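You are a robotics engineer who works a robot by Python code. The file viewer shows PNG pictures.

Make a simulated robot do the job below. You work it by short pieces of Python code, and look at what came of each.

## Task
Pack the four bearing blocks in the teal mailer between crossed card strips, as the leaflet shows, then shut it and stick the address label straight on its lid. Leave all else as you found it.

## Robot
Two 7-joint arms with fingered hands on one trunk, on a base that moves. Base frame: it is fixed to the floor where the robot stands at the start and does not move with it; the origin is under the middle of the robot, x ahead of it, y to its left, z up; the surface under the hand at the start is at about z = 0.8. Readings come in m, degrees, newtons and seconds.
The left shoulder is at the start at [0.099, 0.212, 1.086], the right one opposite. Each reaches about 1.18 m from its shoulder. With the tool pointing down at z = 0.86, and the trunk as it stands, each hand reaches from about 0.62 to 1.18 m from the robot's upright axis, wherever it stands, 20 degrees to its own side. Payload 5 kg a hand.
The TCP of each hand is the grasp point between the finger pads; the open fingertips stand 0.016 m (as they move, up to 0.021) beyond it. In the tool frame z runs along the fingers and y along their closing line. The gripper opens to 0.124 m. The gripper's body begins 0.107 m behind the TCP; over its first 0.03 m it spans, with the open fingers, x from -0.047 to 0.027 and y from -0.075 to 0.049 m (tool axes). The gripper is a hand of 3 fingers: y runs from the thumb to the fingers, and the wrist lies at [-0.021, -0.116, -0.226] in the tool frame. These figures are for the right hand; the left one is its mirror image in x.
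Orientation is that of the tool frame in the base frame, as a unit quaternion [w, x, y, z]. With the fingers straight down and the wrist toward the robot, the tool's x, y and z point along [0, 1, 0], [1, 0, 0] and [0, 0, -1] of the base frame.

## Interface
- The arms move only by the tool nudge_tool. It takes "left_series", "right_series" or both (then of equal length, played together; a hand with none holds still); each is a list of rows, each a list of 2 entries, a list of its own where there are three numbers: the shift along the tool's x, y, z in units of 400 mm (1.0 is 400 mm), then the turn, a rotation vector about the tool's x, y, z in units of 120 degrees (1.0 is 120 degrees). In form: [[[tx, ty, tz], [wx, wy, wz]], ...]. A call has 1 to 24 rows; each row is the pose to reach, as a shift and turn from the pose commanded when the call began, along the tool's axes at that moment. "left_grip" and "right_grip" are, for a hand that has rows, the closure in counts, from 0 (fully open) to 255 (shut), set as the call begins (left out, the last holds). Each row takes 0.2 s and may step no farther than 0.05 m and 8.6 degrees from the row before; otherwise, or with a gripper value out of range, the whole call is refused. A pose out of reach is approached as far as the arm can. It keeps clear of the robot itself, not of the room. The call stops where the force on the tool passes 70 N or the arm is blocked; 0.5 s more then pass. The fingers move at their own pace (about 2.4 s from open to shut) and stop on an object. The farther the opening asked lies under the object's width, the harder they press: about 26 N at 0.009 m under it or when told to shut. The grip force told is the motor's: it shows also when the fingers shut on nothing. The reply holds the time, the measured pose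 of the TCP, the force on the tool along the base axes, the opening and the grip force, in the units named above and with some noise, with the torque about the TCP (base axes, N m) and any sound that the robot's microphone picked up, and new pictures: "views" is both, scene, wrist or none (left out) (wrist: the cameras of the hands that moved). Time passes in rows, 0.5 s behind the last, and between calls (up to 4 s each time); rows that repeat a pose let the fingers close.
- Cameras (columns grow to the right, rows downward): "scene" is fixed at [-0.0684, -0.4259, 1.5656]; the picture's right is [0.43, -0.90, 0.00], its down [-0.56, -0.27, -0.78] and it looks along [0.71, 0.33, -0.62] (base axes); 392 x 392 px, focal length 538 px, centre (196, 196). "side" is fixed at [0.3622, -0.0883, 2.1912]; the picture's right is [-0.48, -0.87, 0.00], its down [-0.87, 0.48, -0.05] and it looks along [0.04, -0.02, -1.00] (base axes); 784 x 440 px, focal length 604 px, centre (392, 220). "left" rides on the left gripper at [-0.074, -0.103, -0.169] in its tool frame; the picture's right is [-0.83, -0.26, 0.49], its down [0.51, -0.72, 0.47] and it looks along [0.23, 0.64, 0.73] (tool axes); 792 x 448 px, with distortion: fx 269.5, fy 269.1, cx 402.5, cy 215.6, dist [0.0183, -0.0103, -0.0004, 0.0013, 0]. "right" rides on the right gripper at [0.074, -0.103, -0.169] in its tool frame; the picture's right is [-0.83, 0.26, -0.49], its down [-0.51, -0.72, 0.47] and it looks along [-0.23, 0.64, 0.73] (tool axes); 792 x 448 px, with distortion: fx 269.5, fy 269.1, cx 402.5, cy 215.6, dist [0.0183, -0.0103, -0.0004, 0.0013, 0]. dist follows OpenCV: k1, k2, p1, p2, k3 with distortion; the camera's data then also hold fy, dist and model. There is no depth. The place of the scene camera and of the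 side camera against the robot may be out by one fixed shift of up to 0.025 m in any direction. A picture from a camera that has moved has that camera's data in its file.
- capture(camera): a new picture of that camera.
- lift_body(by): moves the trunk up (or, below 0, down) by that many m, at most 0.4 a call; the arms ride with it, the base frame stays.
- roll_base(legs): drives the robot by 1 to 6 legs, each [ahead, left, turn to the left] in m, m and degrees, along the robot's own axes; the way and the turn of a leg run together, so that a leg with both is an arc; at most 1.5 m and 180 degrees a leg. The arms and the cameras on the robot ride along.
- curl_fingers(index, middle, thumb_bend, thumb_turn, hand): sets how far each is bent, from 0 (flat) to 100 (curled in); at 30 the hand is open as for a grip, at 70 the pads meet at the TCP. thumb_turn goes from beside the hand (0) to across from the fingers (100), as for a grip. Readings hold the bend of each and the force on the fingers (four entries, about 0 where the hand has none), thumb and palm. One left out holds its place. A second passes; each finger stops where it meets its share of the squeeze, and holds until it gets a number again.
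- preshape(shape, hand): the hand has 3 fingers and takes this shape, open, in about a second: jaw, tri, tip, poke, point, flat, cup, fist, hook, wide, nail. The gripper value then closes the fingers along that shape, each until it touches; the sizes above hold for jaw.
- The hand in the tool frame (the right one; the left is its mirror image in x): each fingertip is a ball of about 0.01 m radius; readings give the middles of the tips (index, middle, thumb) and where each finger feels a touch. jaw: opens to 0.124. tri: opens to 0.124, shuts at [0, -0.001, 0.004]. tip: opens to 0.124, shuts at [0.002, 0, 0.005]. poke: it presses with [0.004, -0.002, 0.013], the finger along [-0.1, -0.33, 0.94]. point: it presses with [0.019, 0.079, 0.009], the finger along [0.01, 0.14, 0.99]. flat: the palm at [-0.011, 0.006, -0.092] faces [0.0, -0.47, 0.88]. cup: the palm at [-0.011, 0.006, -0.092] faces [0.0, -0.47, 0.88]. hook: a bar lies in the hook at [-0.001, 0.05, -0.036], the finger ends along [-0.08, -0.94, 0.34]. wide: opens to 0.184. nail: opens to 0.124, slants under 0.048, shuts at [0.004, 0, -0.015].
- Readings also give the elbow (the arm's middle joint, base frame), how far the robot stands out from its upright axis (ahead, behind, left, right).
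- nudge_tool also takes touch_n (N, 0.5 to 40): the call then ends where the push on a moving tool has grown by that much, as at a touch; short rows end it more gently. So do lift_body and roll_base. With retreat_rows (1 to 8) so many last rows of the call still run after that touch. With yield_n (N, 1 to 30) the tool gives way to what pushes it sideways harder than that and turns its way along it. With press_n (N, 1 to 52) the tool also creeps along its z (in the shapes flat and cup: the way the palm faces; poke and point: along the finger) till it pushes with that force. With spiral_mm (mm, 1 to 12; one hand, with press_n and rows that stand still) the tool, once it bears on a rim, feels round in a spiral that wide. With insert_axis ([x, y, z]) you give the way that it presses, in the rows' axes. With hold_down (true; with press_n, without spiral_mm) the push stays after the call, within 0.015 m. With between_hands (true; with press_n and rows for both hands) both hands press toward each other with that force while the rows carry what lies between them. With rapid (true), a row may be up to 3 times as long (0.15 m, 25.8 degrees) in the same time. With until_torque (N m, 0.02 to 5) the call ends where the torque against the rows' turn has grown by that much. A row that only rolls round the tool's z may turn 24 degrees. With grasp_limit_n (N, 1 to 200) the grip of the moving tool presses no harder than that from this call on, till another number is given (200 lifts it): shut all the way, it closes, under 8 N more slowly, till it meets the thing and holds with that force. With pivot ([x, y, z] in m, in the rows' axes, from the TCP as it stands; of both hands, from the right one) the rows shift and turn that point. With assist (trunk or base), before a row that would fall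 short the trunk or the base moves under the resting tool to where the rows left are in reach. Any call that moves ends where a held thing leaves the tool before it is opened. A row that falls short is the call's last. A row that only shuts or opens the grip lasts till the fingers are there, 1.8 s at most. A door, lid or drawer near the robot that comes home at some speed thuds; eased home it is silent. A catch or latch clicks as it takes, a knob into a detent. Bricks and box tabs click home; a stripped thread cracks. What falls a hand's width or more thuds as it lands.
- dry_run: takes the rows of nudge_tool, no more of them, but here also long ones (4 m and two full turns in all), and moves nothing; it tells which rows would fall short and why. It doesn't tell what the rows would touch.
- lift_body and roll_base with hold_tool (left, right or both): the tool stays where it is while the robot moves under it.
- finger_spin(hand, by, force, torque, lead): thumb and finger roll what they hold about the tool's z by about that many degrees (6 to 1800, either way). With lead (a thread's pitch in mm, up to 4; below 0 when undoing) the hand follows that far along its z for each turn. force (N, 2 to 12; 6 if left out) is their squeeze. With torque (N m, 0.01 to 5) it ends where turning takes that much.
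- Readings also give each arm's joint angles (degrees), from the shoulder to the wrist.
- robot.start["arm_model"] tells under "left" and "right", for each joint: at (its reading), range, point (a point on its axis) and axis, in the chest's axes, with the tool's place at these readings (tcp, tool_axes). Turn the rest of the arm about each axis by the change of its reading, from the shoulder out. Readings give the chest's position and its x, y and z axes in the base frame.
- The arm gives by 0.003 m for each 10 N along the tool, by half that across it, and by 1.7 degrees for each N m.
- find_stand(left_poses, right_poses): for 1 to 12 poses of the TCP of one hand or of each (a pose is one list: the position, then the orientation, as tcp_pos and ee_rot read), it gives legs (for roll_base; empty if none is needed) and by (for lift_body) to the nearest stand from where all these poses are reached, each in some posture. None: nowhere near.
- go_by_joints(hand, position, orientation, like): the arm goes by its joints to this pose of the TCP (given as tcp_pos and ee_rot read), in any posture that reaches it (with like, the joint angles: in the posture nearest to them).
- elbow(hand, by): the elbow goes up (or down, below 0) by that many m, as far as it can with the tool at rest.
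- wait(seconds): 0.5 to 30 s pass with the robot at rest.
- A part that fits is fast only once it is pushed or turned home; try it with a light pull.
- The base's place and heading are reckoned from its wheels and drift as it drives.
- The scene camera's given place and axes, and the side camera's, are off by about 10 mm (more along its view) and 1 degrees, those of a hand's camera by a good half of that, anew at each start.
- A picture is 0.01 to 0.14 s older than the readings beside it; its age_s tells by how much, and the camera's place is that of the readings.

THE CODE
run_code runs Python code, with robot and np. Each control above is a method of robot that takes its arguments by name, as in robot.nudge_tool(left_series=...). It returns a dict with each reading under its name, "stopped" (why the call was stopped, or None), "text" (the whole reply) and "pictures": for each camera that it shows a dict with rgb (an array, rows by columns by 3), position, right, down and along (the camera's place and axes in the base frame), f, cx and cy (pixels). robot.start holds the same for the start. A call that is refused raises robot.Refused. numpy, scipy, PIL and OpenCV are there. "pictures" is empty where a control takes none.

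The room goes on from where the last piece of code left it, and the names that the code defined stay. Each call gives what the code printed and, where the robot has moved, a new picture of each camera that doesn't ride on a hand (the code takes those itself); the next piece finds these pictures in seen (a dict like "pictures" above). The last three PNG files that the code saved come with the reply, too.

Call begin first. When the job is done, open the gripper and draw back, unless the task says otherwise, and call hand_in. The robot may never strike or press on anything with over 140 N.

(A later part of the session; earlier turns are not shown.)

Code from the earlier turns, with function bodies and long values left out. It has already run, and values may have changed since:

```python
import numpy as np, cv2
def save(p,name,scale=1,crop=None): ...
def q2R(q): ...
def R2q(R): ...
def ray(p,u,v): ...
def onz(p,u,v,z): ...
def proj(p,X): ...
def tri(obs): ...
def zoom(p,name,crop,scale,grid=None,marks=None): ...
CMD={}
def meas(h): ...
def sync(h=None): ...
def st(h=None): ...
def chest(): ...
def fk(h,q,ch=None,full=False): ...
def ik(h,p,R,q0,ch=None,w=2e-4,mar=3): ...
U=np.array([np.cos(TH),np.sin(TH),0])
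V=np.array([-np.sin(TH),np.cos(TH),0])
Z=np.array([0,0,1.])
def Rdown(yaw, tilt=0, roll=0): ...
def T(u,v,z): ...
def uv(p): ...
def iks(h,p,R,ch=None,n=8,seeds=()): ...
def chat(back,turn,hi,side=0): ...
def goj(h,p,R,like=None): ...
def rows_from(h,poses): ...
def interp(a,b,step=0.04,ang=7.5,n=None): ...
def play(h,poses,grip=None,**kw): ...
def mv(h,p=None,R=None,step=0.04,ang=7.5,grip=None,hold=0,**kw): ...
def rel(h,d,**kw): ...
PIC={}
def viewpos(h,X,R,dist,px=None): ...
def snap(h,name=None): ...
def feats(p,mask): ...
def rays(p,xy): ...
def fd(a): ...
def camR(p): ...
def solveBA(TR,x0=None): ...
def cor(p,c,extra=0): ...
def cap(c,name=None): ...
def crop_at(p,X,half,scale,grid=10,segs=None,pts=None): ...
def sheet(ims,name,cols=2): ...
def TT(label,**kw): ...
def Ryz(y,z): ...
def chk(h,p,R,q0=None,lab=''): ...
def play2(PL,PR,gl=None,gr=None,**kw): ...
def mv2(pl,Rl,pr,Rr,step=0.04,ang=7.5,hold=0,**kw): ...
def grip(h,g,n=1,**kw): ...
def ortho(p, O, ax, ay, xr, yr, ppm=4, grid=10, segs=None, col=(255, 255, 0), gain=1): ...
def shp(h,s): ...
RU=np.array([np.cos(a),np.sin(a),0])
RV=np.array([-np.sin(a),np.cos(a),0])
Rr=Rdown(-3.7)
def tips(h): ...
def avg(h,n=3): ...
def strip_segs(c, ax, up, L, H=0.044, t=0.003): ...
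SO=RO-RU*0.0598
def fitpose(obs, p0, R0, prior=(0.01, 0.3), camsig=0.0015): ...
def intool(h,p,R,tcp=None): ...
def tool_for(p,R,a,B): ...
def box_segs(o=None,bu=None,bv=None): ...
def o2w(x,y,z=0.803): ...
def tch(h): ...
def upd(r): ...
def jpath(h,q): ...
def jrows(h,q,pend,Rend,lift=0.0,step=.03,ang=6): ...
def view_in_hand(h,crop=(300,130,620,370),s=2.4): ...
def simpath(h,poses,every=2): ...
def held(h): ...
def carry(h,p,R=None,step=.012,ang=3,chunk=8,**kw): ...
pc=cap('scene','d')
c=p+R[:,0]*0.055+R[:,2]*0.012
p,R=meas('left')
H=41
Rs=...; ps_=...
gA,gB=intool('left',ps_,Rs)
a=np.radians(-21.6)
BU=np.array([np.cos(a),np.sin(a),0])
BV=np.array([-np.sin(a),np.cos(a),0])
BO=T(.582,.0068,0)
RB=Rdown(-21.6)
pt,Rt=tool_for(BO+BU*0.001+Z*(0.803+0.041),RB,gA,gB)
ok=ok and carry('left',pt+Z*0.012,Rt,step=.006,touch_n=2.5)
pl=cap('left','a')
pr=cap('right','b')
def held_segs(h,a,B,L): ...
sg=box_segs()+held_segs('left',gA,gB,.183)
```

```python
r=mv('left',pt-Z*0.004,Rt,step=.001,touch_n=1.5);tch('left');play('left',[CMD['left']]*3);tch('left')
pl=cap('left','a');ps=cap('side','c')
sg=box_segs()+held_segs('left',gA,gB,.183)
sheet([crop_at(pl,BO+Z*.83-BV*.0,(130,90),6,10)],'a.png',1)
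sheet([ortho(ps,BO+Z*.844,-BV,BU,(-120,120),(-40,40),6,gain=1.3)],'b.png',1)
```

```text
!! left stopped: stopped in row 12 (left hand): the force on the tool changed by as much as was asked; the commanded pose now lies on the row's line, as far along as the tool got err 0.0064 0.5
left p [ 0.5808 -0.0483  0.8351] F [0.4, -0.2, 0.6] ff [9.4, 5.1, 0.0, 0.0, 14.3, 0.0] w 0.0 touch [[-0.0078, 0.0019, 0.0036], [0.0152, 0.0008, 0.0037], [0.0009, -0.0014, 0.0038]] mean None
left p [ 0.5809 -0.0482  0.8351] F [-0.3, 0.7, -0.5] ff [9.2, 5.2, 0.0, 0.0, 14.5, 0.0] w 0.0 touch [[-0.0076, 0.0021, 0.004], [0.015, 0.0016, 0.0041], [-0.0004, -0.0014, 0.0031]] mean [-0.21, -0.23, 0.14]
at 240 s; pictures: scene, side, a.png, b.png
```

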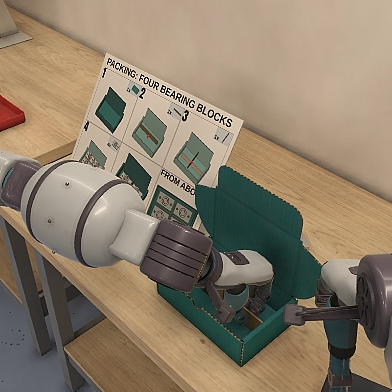

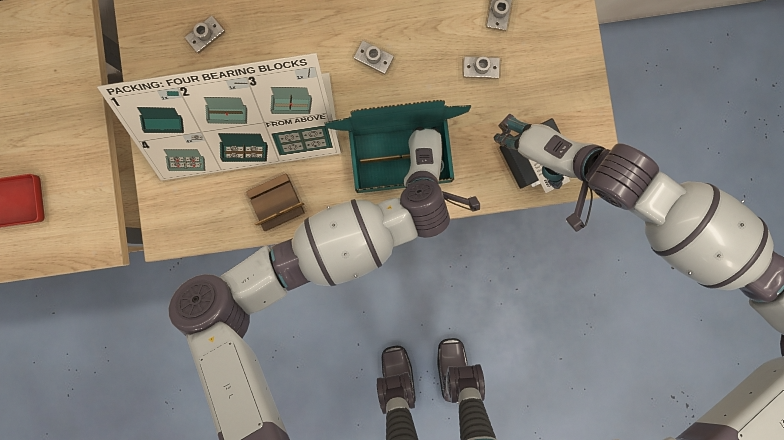

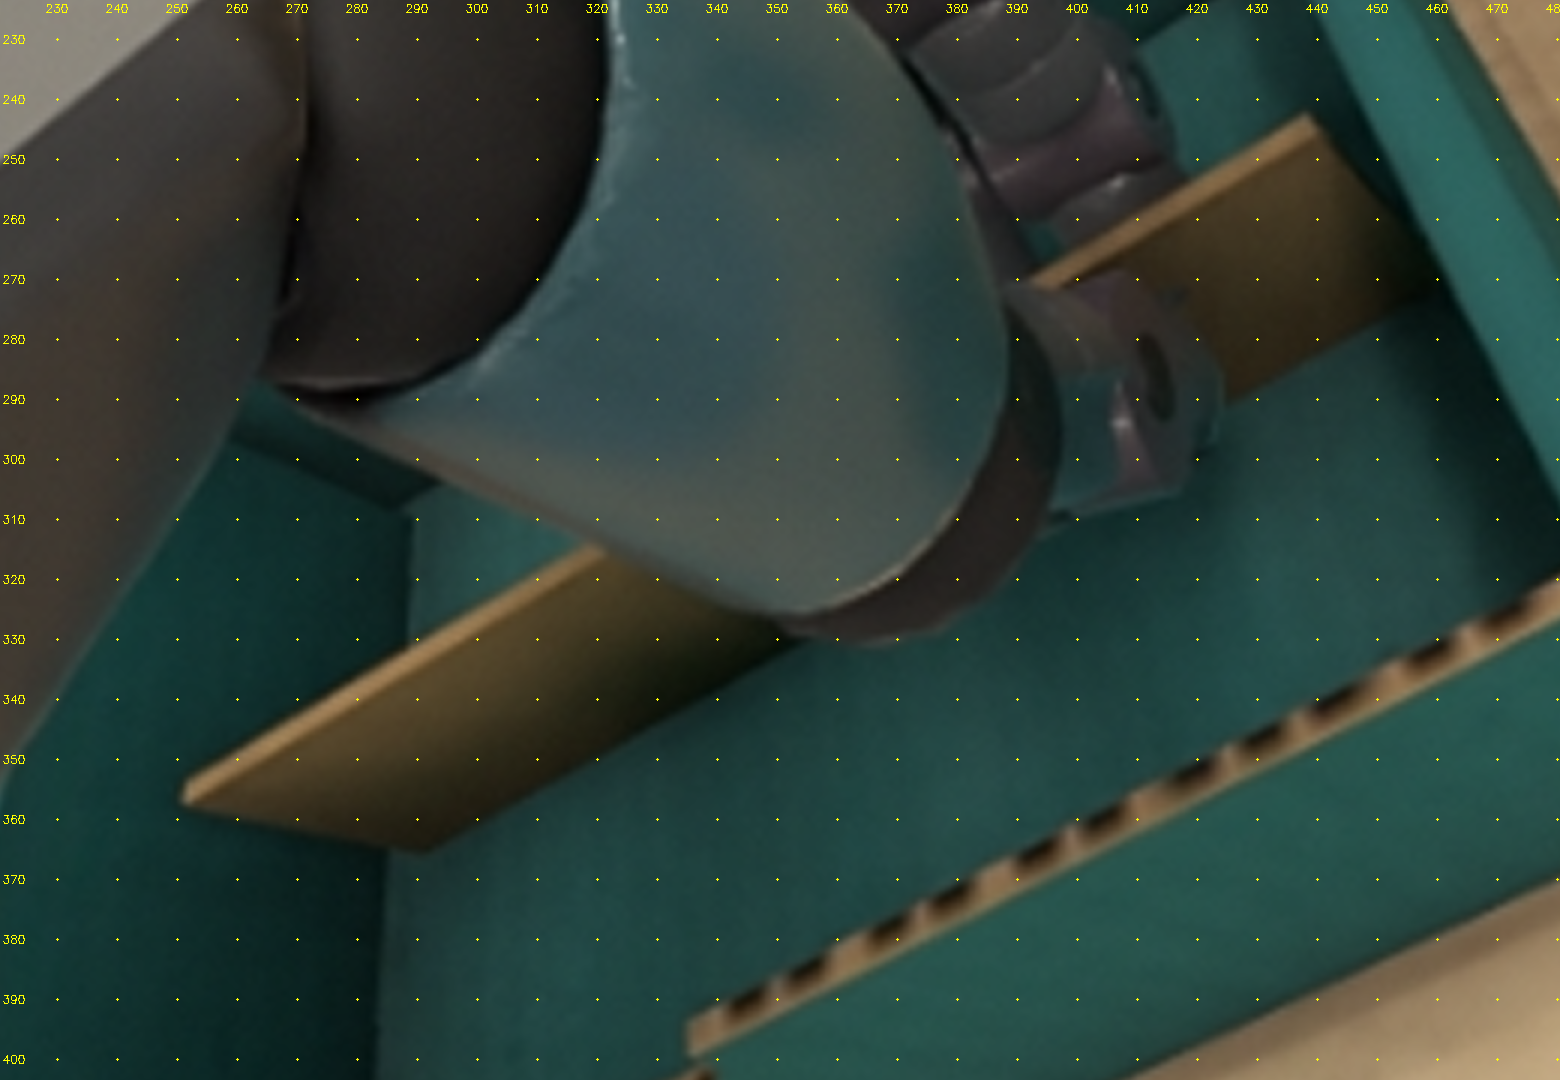

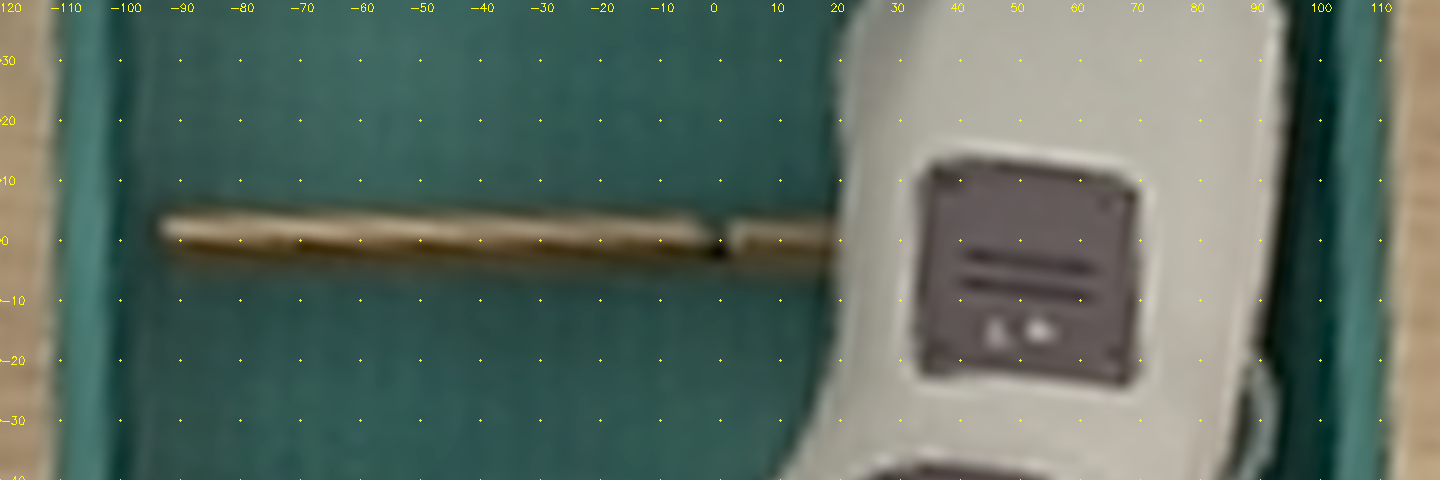

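```python
rel('left',-Z*0.0007,hold=3);tch('left')
grip('left',255,5,grasp_limit_n=3);tch('left')
grip('left',226,4);tch('left')
a=view_in_hand('left',(230,200,500,410),2.8)
rel('left',Z*0.035,step=.004);rel('left',Z*0.05-BU*0.01,step=.015,hold=1)
b=view_in_hand('left',(280,200,550,410),2.8);sheet([a,b],'a.png')
```

```text
left p [ 0.5808 -0.0483  0.8349] F [0.6, 0.7, 2.7] ff [9.6, 5.4, 0.0, 0.1, 14.7, 0.0] w 0.0 touch [[-0.0084, 0.0016, 0.003], [0.0153, 0.0014, 0.0041], [0.0003, -0.0024, 0.0039]] mean [0.04, -0.07, 2.05]
left grip 255 w 0.0 gf 3.5 tips [[-0.0085, 0.0078, 0.0053], [0.016, 0.0072, 0.0058], [-0.0001, -0.011, 0.0037]] ff [2.7, 1.7, 0.0, 0.0, 4.5, 0.0]
left p [ 0.5808 -0.0483  0.8353] F [-0.8, -0.3, 2.6] ff [2.7, 1.7, 0.0, 0.0, 4.5, 0.0] w 0.0 touch [[-0.0093, 0.0006, 0.0043], [0.0164, 0.0, 0.0044], [0.0008, -0.0013, 0.0047]] mean [0.08, 0.02, 3.04]
left grip 226 w 0.0118 gf 0.0 tips [[-0.009, 0.0169, 0.0045], [0.0156, 0.0162, 0.0053], [-0.0005, -0.0185, 0.0039]] ff [0.1, 0.0, 0.0, 0.1, 0.0, 0.1]
left p [ 0.582  -0.0491  0.8341] F [0.4, 0.1, -0.4] ff [0.1, 0.0, 0.0, 0.1, 0.0, 0.1] w 0.0118 touch None mean [0.07, 0.1, 0.47]
at 248 s; pictures: scene, side, a.png
```

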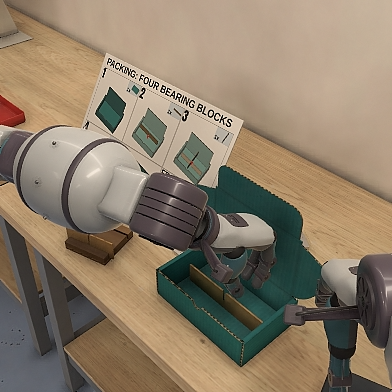

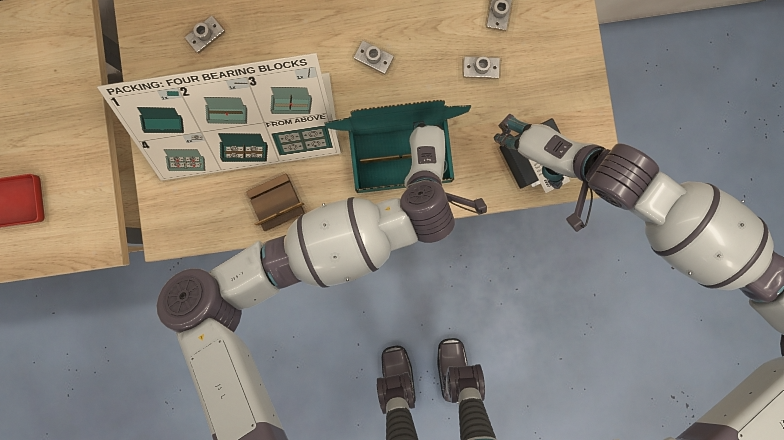

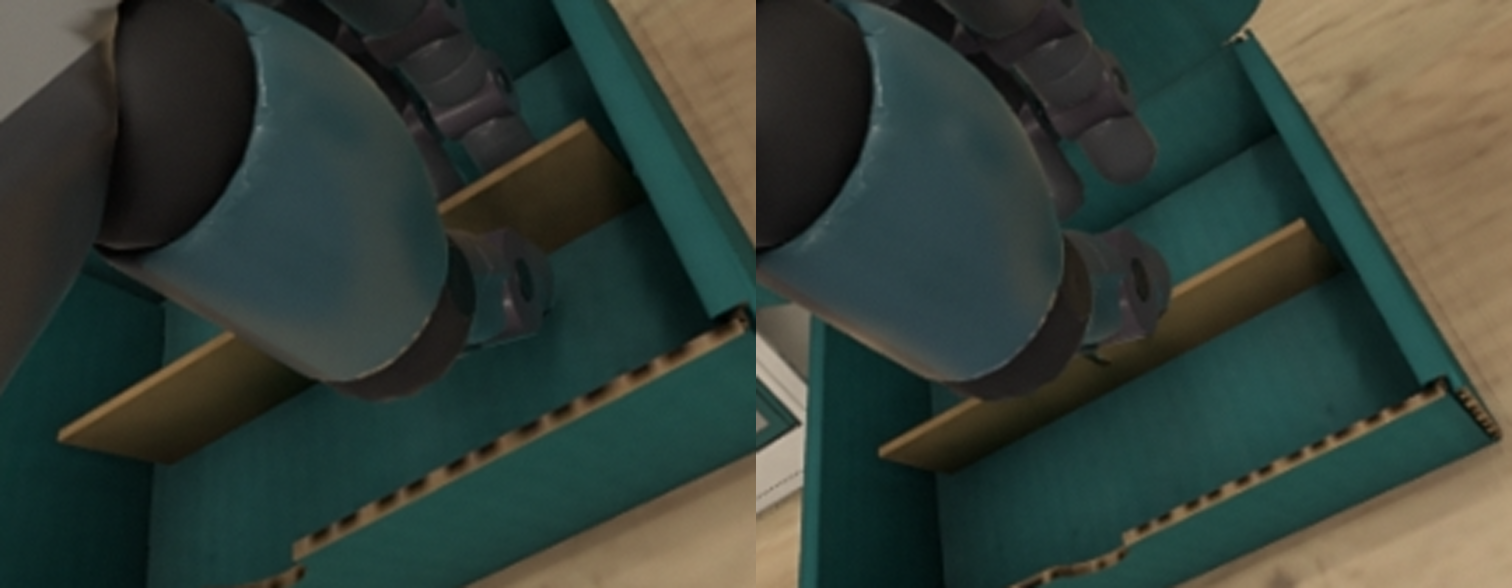

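```python
mv('left',T(.53,-.04,.98),Rdown(-21));mv('left',T(.52,.12,.98),hold=2);pa=cap('left','ls1')
gS=SO+RV*0.030
mv('left',[gS[0],gS[1],0.95],Rr,grip=205);mv('left',[gS[0],gS[1],0.875],Rr,step=.02,hold=2);st('left')
pl=cap('left','a')
sheet([ortho(pl,SO-Z*0.001,-RV,RU,(-70,70),(-35,25),8)],'a.png',1)
sheet([ortho(pa,BO+Z*.8455,-BV,BU,(-120,120),(-40,40),6,gain=1.3)],'b.png',1)
HL=(T(.53,.19,.97),Ryz(U,-V));HR=(T(.53,.11,1.033),Ryz(U,V))
simpath('left',interp((T(.5,.3,.95),Rr),HL,.03,8),3)
simpath('right',interp(CMD['right'],(T(.53,-.1,1.08),HR[1]),.03,8)+interp((T(.53,-.1,1.08),HR[1]),HR),3)
```

```text
left p [0.5652 0.1289 0.8743] y [ 0.998 -0.062  0.003] z [ 0.003 -0.006 -1.   ] F [-0.4, 0.9, -0.2] T [0.01, -0.02, 0.01] w 0.0214 gf 0.0 
    q [56.0, 69.0, -68.7, 125.5, 24.3, -71.0, 83.1] elb [0.3182, 0.5708, 1.1986]
0 e 0.0001 [ 61.  70. -64. 128.  35. -70.  81.] tcp [0.5  0.29 0.95] wr [0.38 0.31 1.17] el [0.1  0.65 1.22]
3 e 0.0001 [ 56.  75. -62. 124.  44. -42.  84.] tcp [0.51 0.26 0.96] wr [0.38 0.37 1.15] el [0.06 0.67 1.24]
6 e 0.0006 [ 54.  76. -67. 117.  61. -14.  74.] tcp [0.52 0.24 0.96] wr [0.39 0.41 1.09] el [0.06 0.67 1.24]
9 e 0.0003 [  81.   71. -105.  108.   52.   20.   96.] tcp [0.52 0.21 0.97] wr [0.4  0.43 1.01] el [0.12 0.66 1.26]
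11 e 0.0001 [  76.   66. -105.  101.   53.   38.  101.] tcp [0.53 0.19 0.97] wr [0.41 0.42 0.95] el [0.15 0.64 1.23]
0 e 0.0001 [ 58.  67. -50. 119.  73. -55.  10.] tcp [ 0.52 -0.23  1.01] wr [ 0.45 -0.34  1.22] el [ 0.12 -0.64  1.2 ]
3 e 0.0001 [ 52.  67. -46. 116.  88. -44.  13.] tcp [ 0.52 -0.2   1.02] wr [ 0.46 -0.37  1.2 ] el [ 0.11 -0.64  1.19]
6 e 0.0001 [ 45.  65. -41. 114. 103. -34.  15.] tcp [ 0.53 -0.16  1.04] wr [ 0.46 -0.38  1.16] el [ 0.09 -0.63  1.16]
9 e 0.0001 [ 36.  61. -35. 114. 116. -24.  15.] tcp [ 0.53 -0.13  1.06] wr [ 0.44 -0.37  1.11] el [ 0.08 -0.62  1.12]
12 e 0.0001 [ 26.  52. -29. 116. 125. -15.  17.] tcp [ 0.53 -0.1   1.08] wr [ 0.41 -0.33  1.06] el [ 0.05 -0.58  1.05]
15 e 0.0005 [ 42.  50. -53. 116. 120.   0.  21.] tcp [0.53 0.   1.06] wr [ 0.41 -0.22  1.03] el [ 0.13 -0.56  1.06]
18 e 0.0002 [ 54.  42. -72. 112. 127.  13.  13.] tcp [0.53 0.11 1.03] wr [ 0.41 -0.12  1.01] el [ 0.21 -0.5   1.06]
at 254 s; pictures: scene, side, a.png, b.png
```

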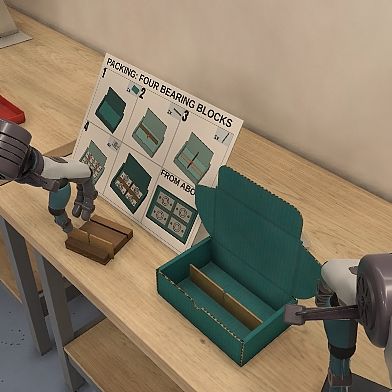

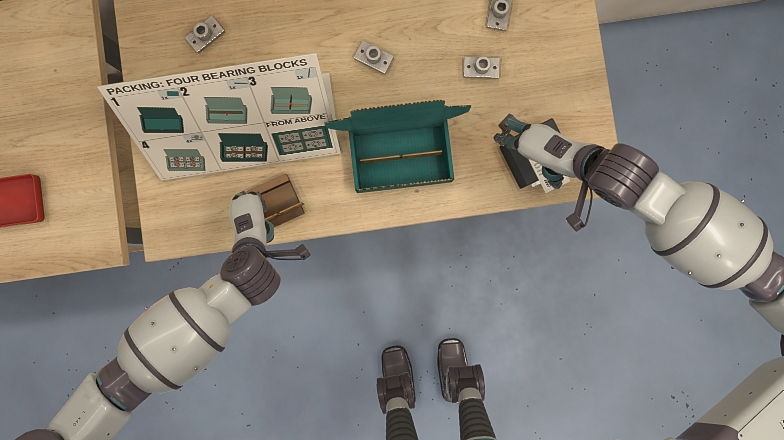

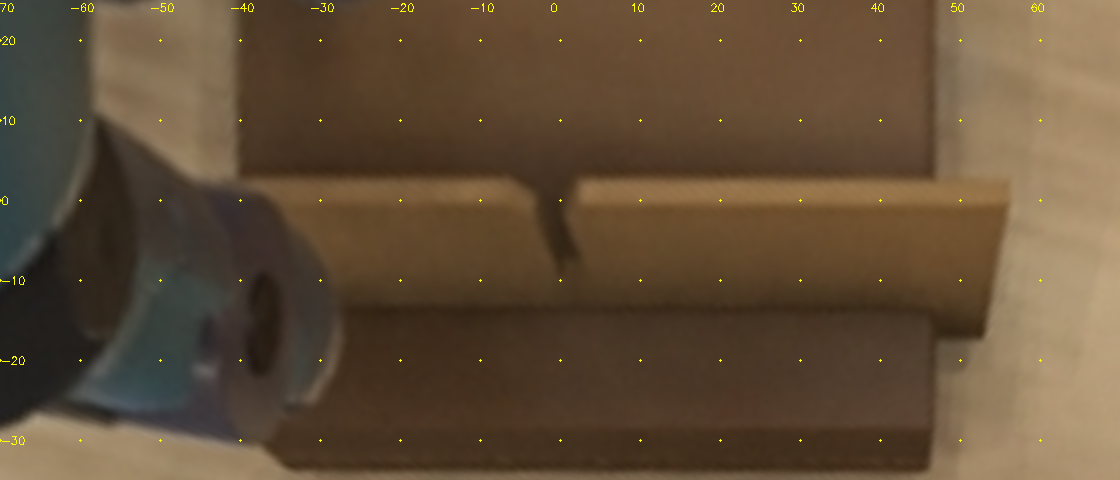

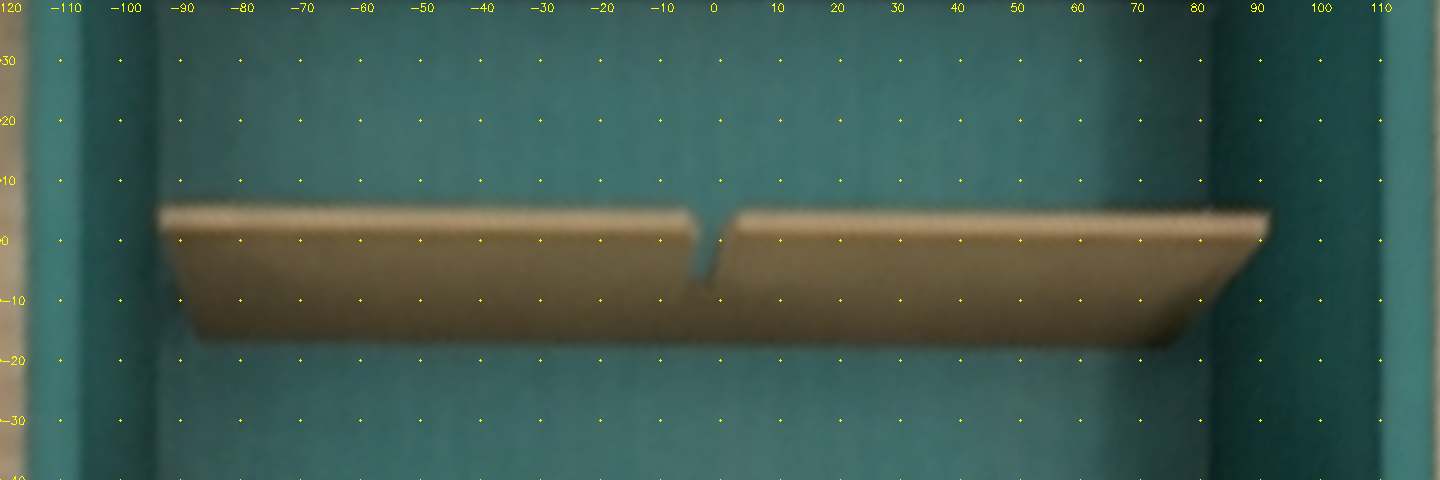

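```python
gS=SO+RV*0.0315+RU*0.001
mv('left',[gS[0],gS[1],0.8425],Rr,step=.008,hold=2,touch_n=3);print((meas('left')[0]-CMD['left'][0])*1000)
grip('left',255,8,grasp_limit_n=14);tch('left')
ims=[view_in_hand('left')]
ok=carry('left',CMD['left'][0]+Z*0.024,step=.004);tch('left');ims.append(view_in_hand('left'))
ok=ok and carry('left',CMD['left'][0]+Z*0.07,step=.01);tch('left');ims.append(view_in_hand('left'))
ok=ok and carry('left',*HL);tch('left');ims.append(view_in_hand('left'));st('left')
sheet(ims,'a.png')
```

```text
[-0.2218  0.4088 -0.7   ]
left grip 255 w 0.0 gf 13.9 tips [[-0.009, 0.0069, 0.0056], [0.0169, 0.0081, 0.0054], [0.0002, -0.0102, 0.0034]] ff [9.8, 4.2, 0.0, 0.1, 13.5, 0.0]
left p [0.4822 0.3258 0.8418] F [0.3, 0.2, 1.0] ff [9.8, 4.2, 0.0, 0.1, 13.5, 0.0] w 0.0 touch [[-0.009, -0.0003, 0.0045], [0.0157, -0.0002, 0.0049], [0.0, -0.003, 0.0029]] mean [0.23, -0.01, 0.15]
left p [0.483  0.3251 0.8654] F [-0.6, 0.2, -0.7] ff [9.3, 4.4, 0.1, 0.1, 13.6, 0.0] w 0.0 touch [[-0.0079, 0.0, 0.0046], [0.0157, 0.0003, 0.0044], [-0.0011, -0.0033, 0.004]] mean None
left p [0.4811 0.3251 0.9355] F [0.7, -0.7, -0.5] ff [9.2, 4.2, 0.0, 0.1, 13.6, 0.0] w 0.0 touch [[-0.0081, 0.0004, 0.005], [0.016, 0.0002, 0.0042], [-0.0015, -0.0029, 0.0043]] mean None
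left p [0.5281 0.1908 0.97  ] F [0.2, -0.1, 0.0] ff [9.7, 3.6, 0.0, 0.0, 13.0, 0.0] w 0.0 touch [[-0.0079, -0.0002, 0.0051], [0.0147, -0.001, 0.0046], [-0.0006, -0.0026, 0.0041]] mean None
left p [ 0.5614 -0.0111  0.97  ] y [ 0.934 -0.356  0.003] z [-0.356 -0.934 -0.005] F [0.2, -0.1, 0.0] T [-0.01, 0.0, -0.03] w 0.0 gf 14.2 
    q [16.9, 46.5, -19.2, 101.6, 140.5, -31.8, -7.7] elb [0.1923, 0.5161, 1.0044]
at 270 s; pictures: scene, side, a.png
```

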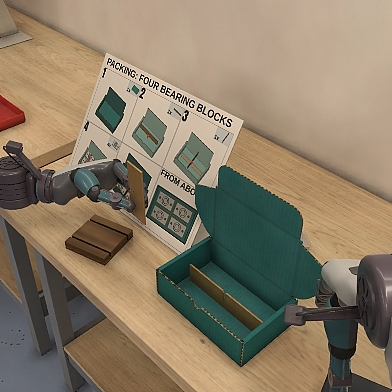

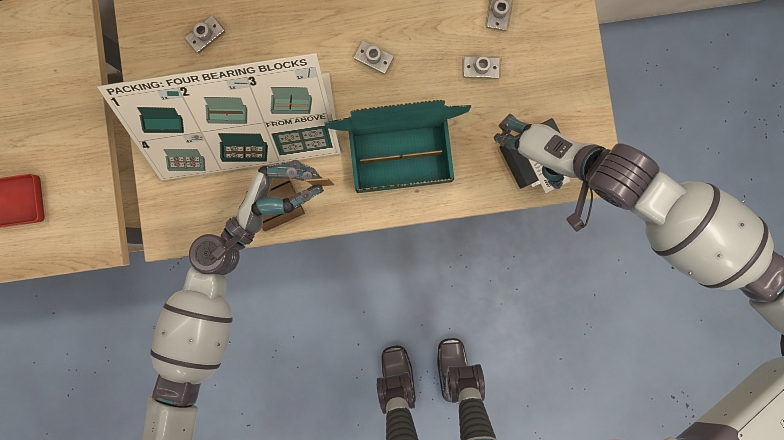

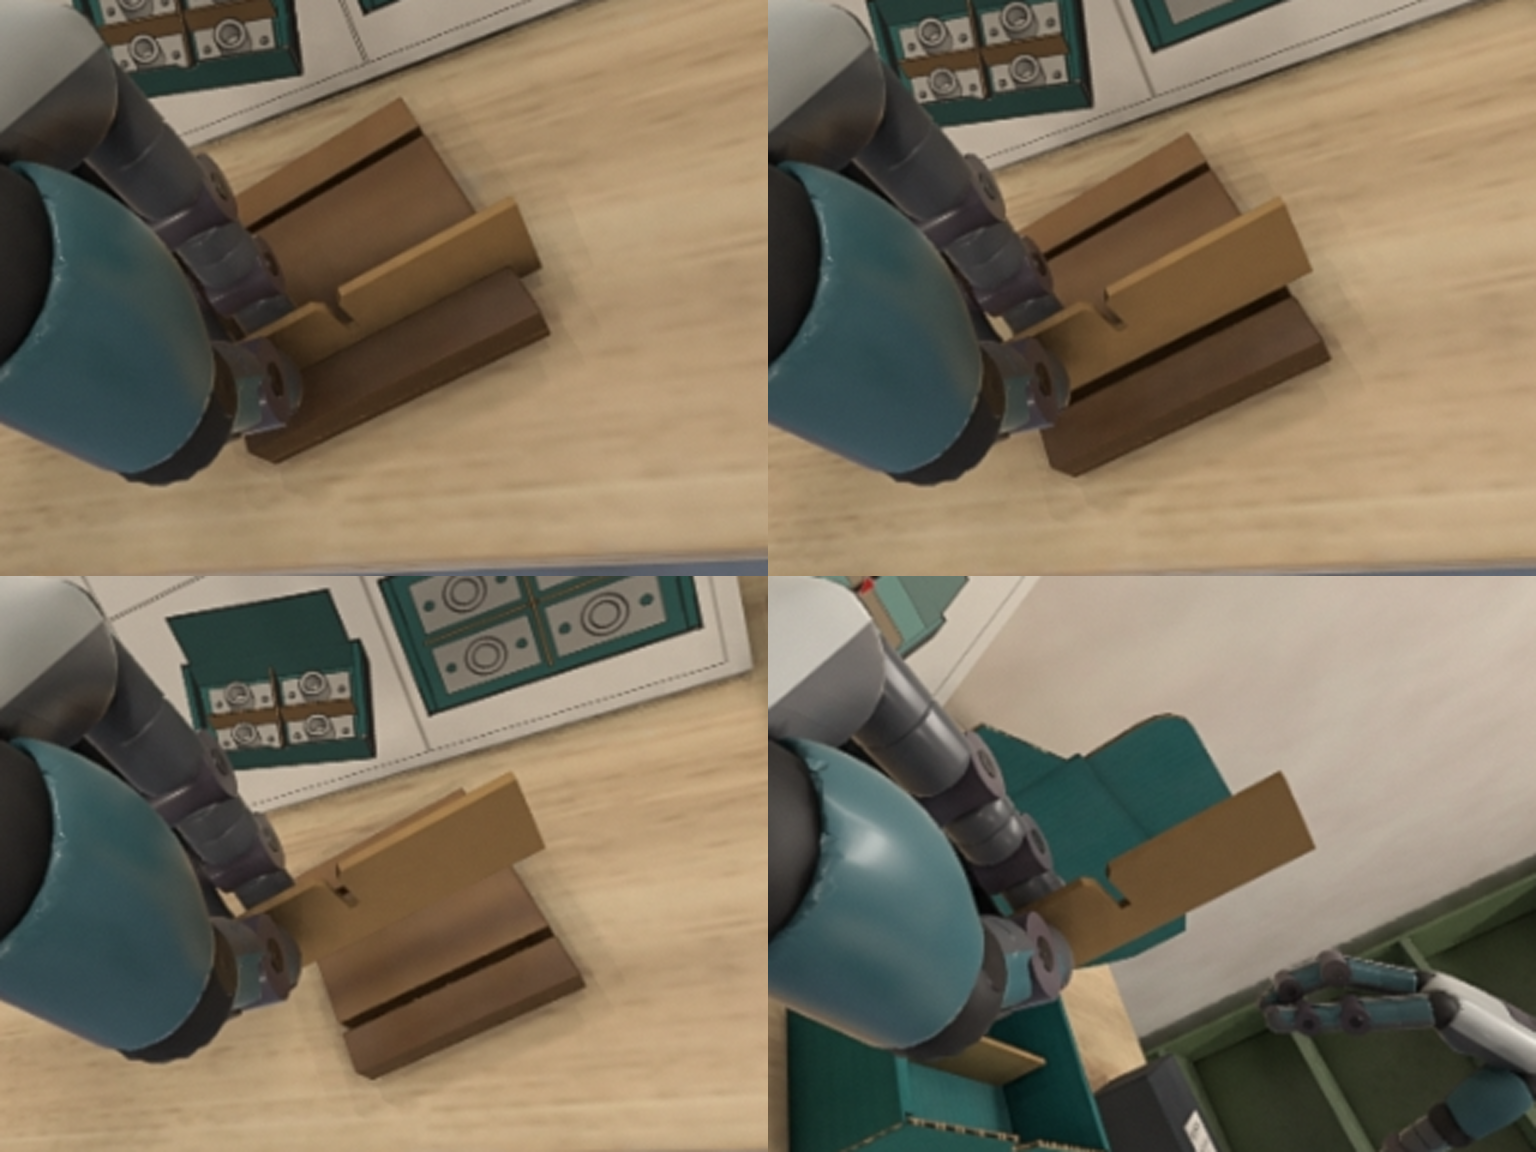

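```python
mv('right',T(.52,-.22,1.06),Rdown(20,0),grip=190)
mv('right',T(.53,-.1,1.08),HR[1],ang=6);mv('right',*HR,step=.025,hold=2);st()
pl=cap('left','a');pr=cap('right','b');ps=cap('side','c');pc=cap('scene','d')
p,R=meas('left');c=p-R[:,0]*0.03+R[:,2]*0.012
sheet([crop_at(pl,c-R[:,0]*.015,(90,70),7,10)],'a.png',1);sheet([crop_at(pr,c,(90,70),7,10),],'b.png',1);sheet([crop_at(pc,c,(40,40),9,10),crop_at(ps,c,(40,40),9,10)],'c.png',2)
```

```text
left p [ 0.5622 -0.012   0.9704] y [ 0.935 -0.355  0.007] z [-0.355 -0.935  0.002] F [0.0, -0.6, 1.1] T [-0.01, -0.01, 0.03] w 0.0 gf 14.5 
    q [16.7, 46.1, -18.9, 101.4, 140.7, -32.1, -8.2] elb [0.1893, 0.5165, 1.0044]
right p [ 0.5365 -0.0867  1.0336] y [ 0.932 -0.362  0.008] z [ 0.362  0.932 -0.   ] F [-0.3, -0.2, 0.6] T [-0.02, 0.01, -0.01] w 0.0313 gf 0.1 
    q [57.1, 42.3, -74.7, 112.1, 123.3, 14.8, 18.1] elb [0.0215, -0.5487, 1.0674]
at 277 s; pictures: scene, side, a.png, b.png, c.png
```

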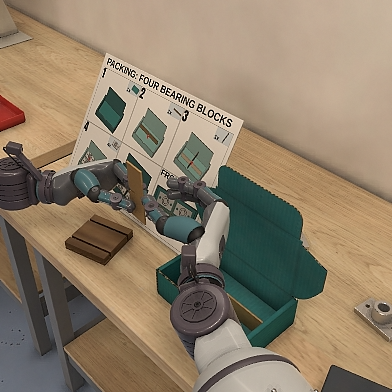

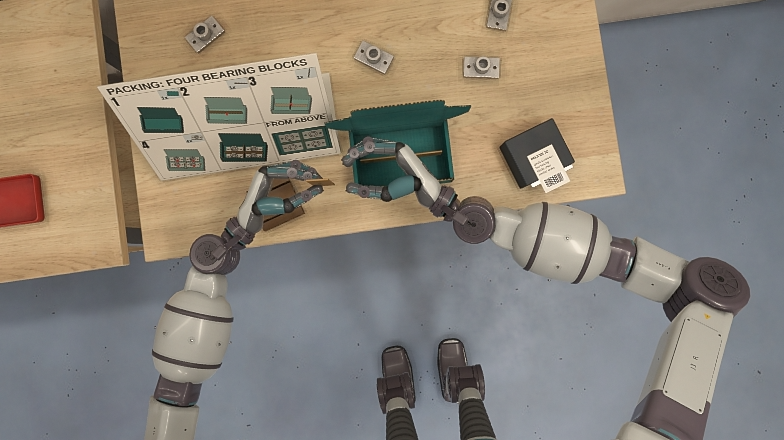

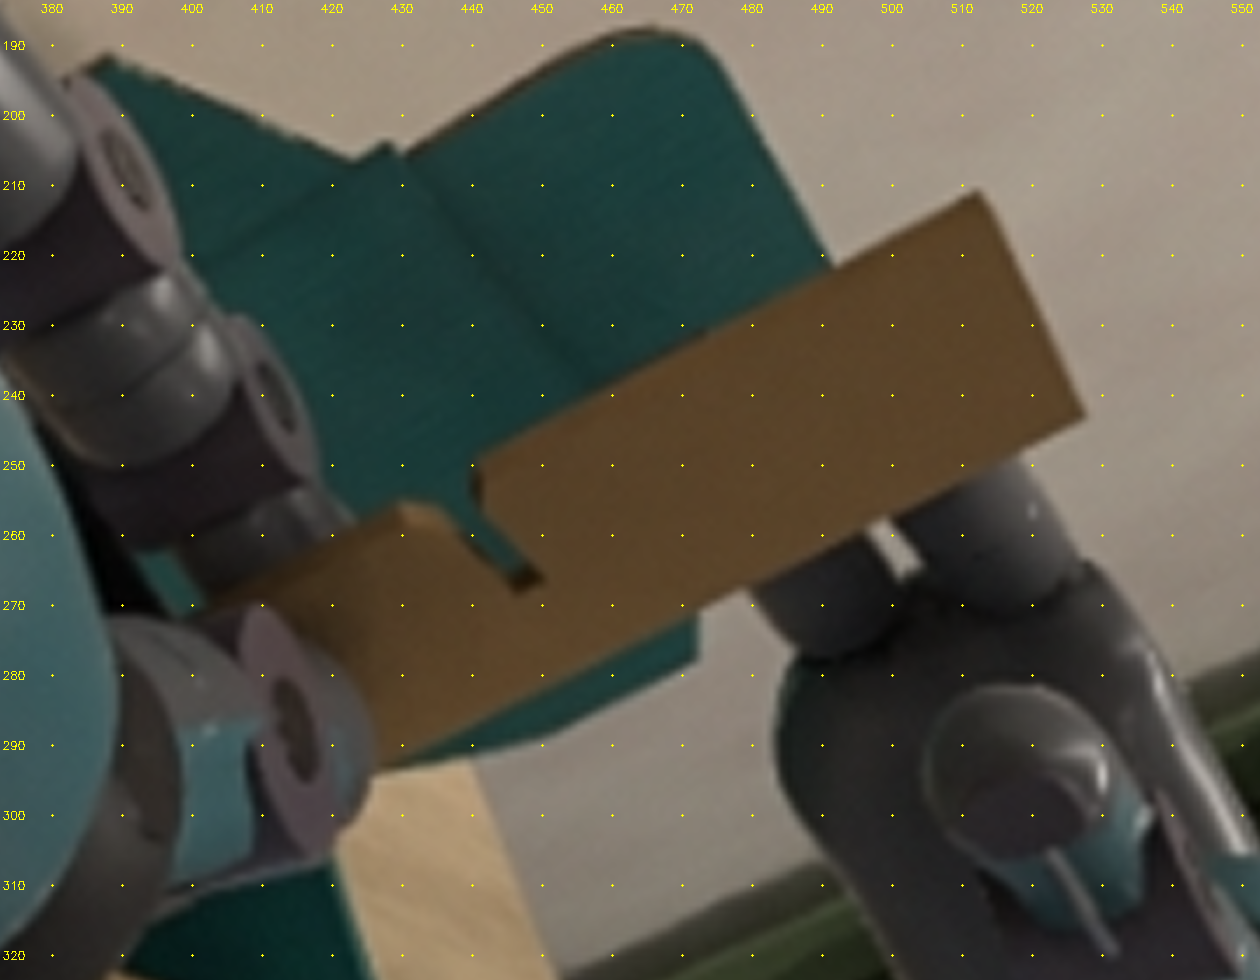

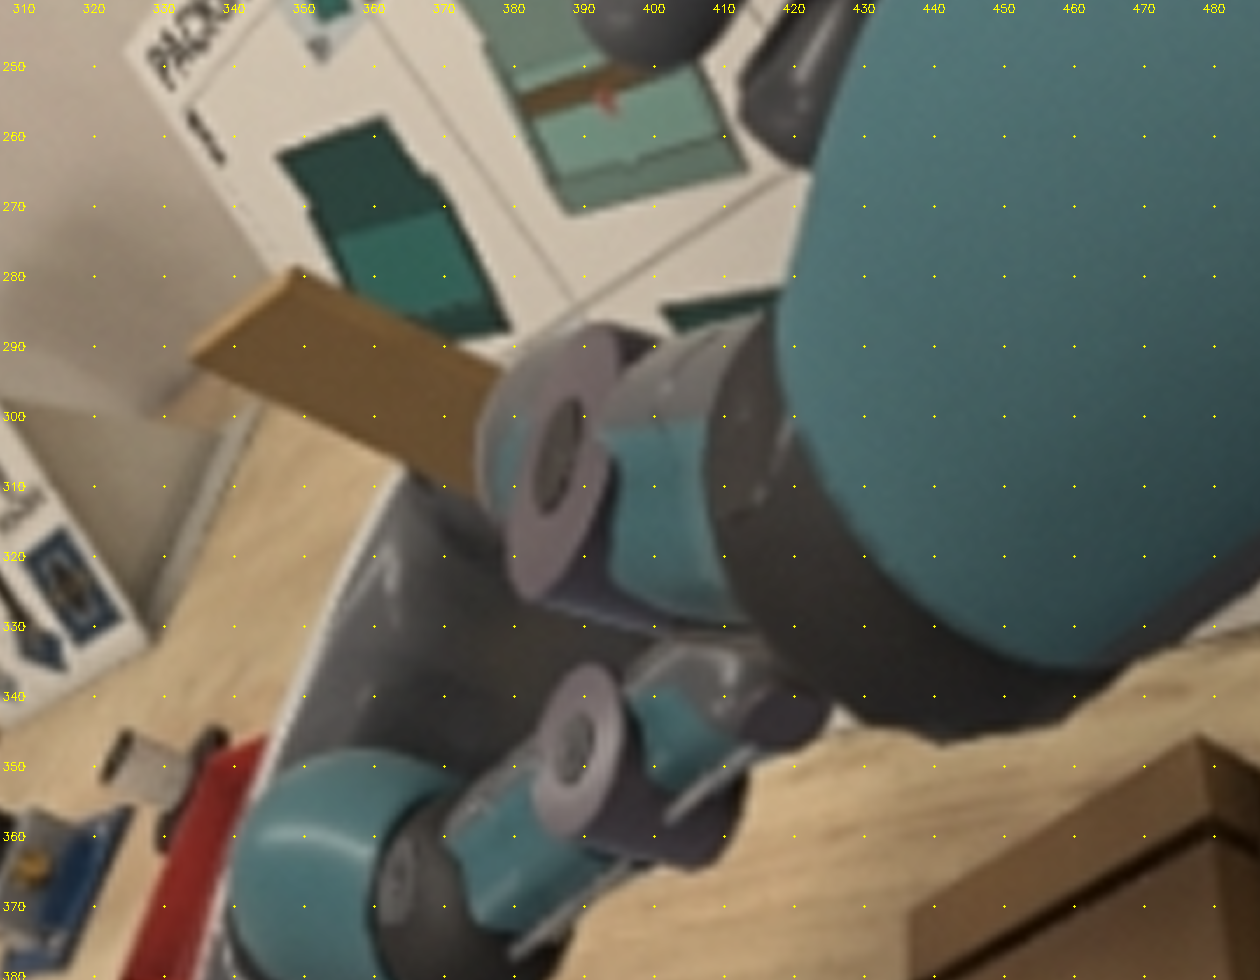

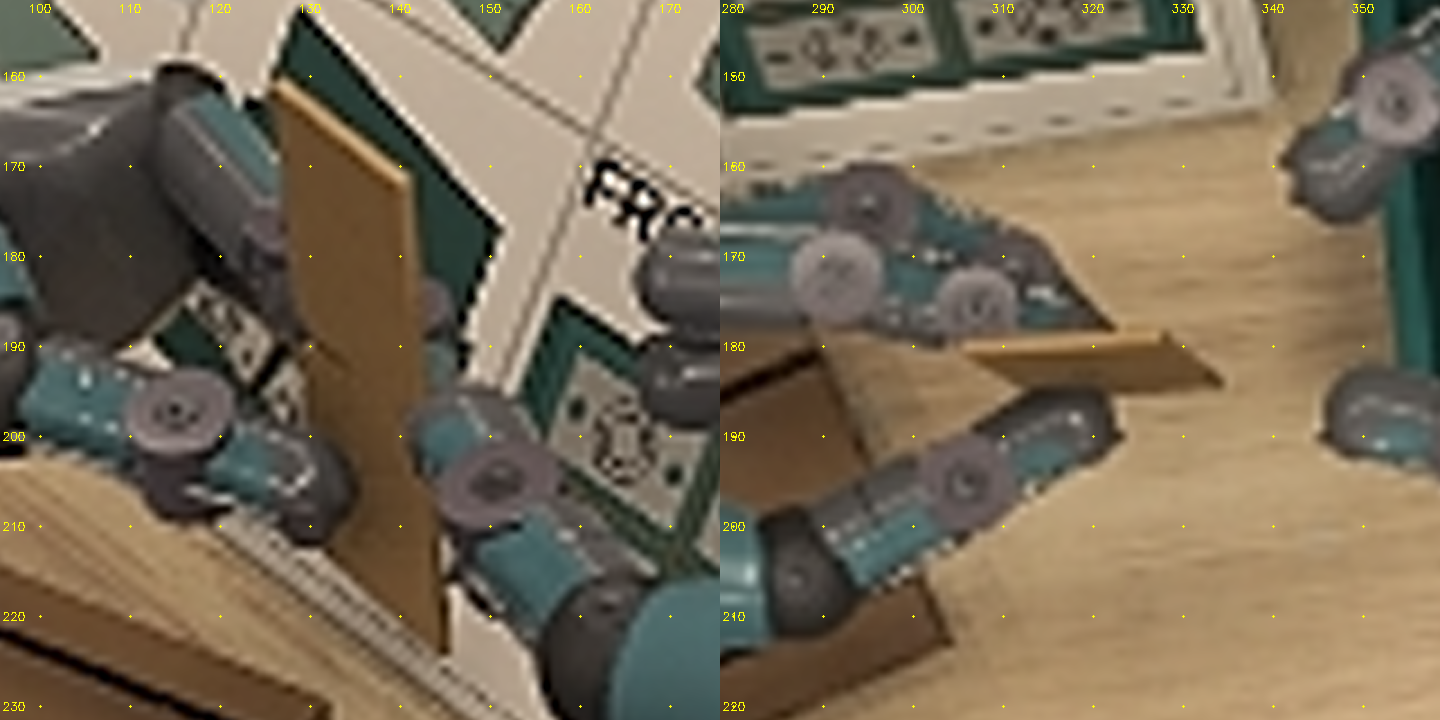

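```python
p,R=meas('left')
ps_,Rs=fitpose([(PIC['b'],[((-57.5,-1.5,0),(333.5,292)),((-57.5,1.5,H),(348.5,278.3))]),
 (PIC['a'],[((-57.5,1.5,0),(512.5,210.3)),((-57.5,-1.5,H),(527.8,242.8)),((-1.75,-1.5,20.5),(450.3,266.2)),((1.75,-1.5,20.5),(446.5,268.3)),((-4.5,1.5,0),(440,249.2))]),
 (PIC['c'],[((-57.5,0,0),(305.7,180.3)),((-57.5,0,H),(328,179.2)),((57.5,-1.5,H),(335,184.5))]),
 (PIC['d'],[((-57.5,-1.5,0),(125.7,161.7)),((-57.5,1.5,H),(141.3,171.3)),((57.5,-1.5,H),(144.7,224.5))])],p-R[:,0]*.031-R[:,2]*.008,R)
intool('left',ps_,Rs)
Rh=Rs@np.diag([-1,1,-1.])
ph=ps_+Rs@np.array([-0.033,0.0012,0.041-0.009]);print(uv(ph),uv(CMD['right'][0]),(meas('right')[0]-CMD['right'][0])*1000)
off=meas('right')[0]-CMD['right'][0]
mv('right',ph-Rh[:,2]*0.035,Rh,step=.01,hold=2);off=meas('right')[0]-CMD['right'][0];print(off*1000)
mv('right',ph-off*.5,Rh,step=.005,hold=2,touch_n=2.5);print((meas('right')[0]-ph)*1000);tch('left');tch('right')
grip('right',222,3)
pl=cap('left','a');pr=cap('right','b');ps=cap('side','c');pc=cap('scene','d')
sg=strip_segs(ps_,Rs[:,0],-Rs[:,2],.115,.041)
sheet([crop_at(pl,ph,(80,70),4.5,0,segs=sg,pts=tips('right')),crop_at(pr,ph,(80,70),4.5,0,segs=sg,pts=tips('right')),crop_at(pc,ph,(40,35),9,0,pts=tips('right')),crop_at(ps,ph,(40,35),9,0,pts=tips('right'))],'c.png',2)
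```

```text
res px [ 0.1  0.1  0.1 -0.2 -0.4  0.3  0.3  0.   0.1 -0.1 -0.2 -0.1  0.4 -0.   0.3  0.5  0.   0.3  0.1 -0.3 -0.2 -0.3  0.2 -0.2 -0.5 -0.  -0.1 -0.4 -0.2  0.2  0.1
  0.1  0.1 -0.4 -0.2] cam shifts [ 1.0389  1.5658  0.06   -0.4529 -1.6148 -0.0946  0.2505 -1.08   -0.6785] sig [0.79 0.85 0.38] [0.51 0.31 0.29]
in tool [-31.0152  -0.7794  -5.7212] [ 4.1505 -0.663   1.0403]
[0.5263 0.1645 1.0348] [0.53  0.11  1.033] [2.2819 0.5412 0.6   ]
[ 1.5906 -0.0359 -0.6237]
[-0.0782 -0.8645 -2.1021]
left p [0.5293 0.1905 0.9702] F [0.0, 1.2, -0.5] ff [9.7, 4.4, 0.0, 0.0, 14.0, 0.0] w 0.0 touch [[-0.009, -0.0007, 0.0051], [0.0161, -0.0004, 0.0039], [-0.0013, -0.0032, 0.004]] mean [-0.07, -0.22, -0.05]
right p [0.5265 0.1637 1.0327] F [1.4, -0.8, -0.7] ff [0.0, 0.0, 0.0, 0.0, 0.0, 0.0] w 0.0313 touch None mean [-0.41, 0.05, -0.04]
right grip 222 w 0.0166 gf 0.0 tips [[0.0085, 0.0172, 0.0055], [-0.0153, 0.0175, 0.0055], [-0.0004, -0.0196, 0.0027]] ff [0.0, 0.0, 0.1, 0.1, 0.1, 0.0]
at 282 s; pictures: scene, side, c.png
```

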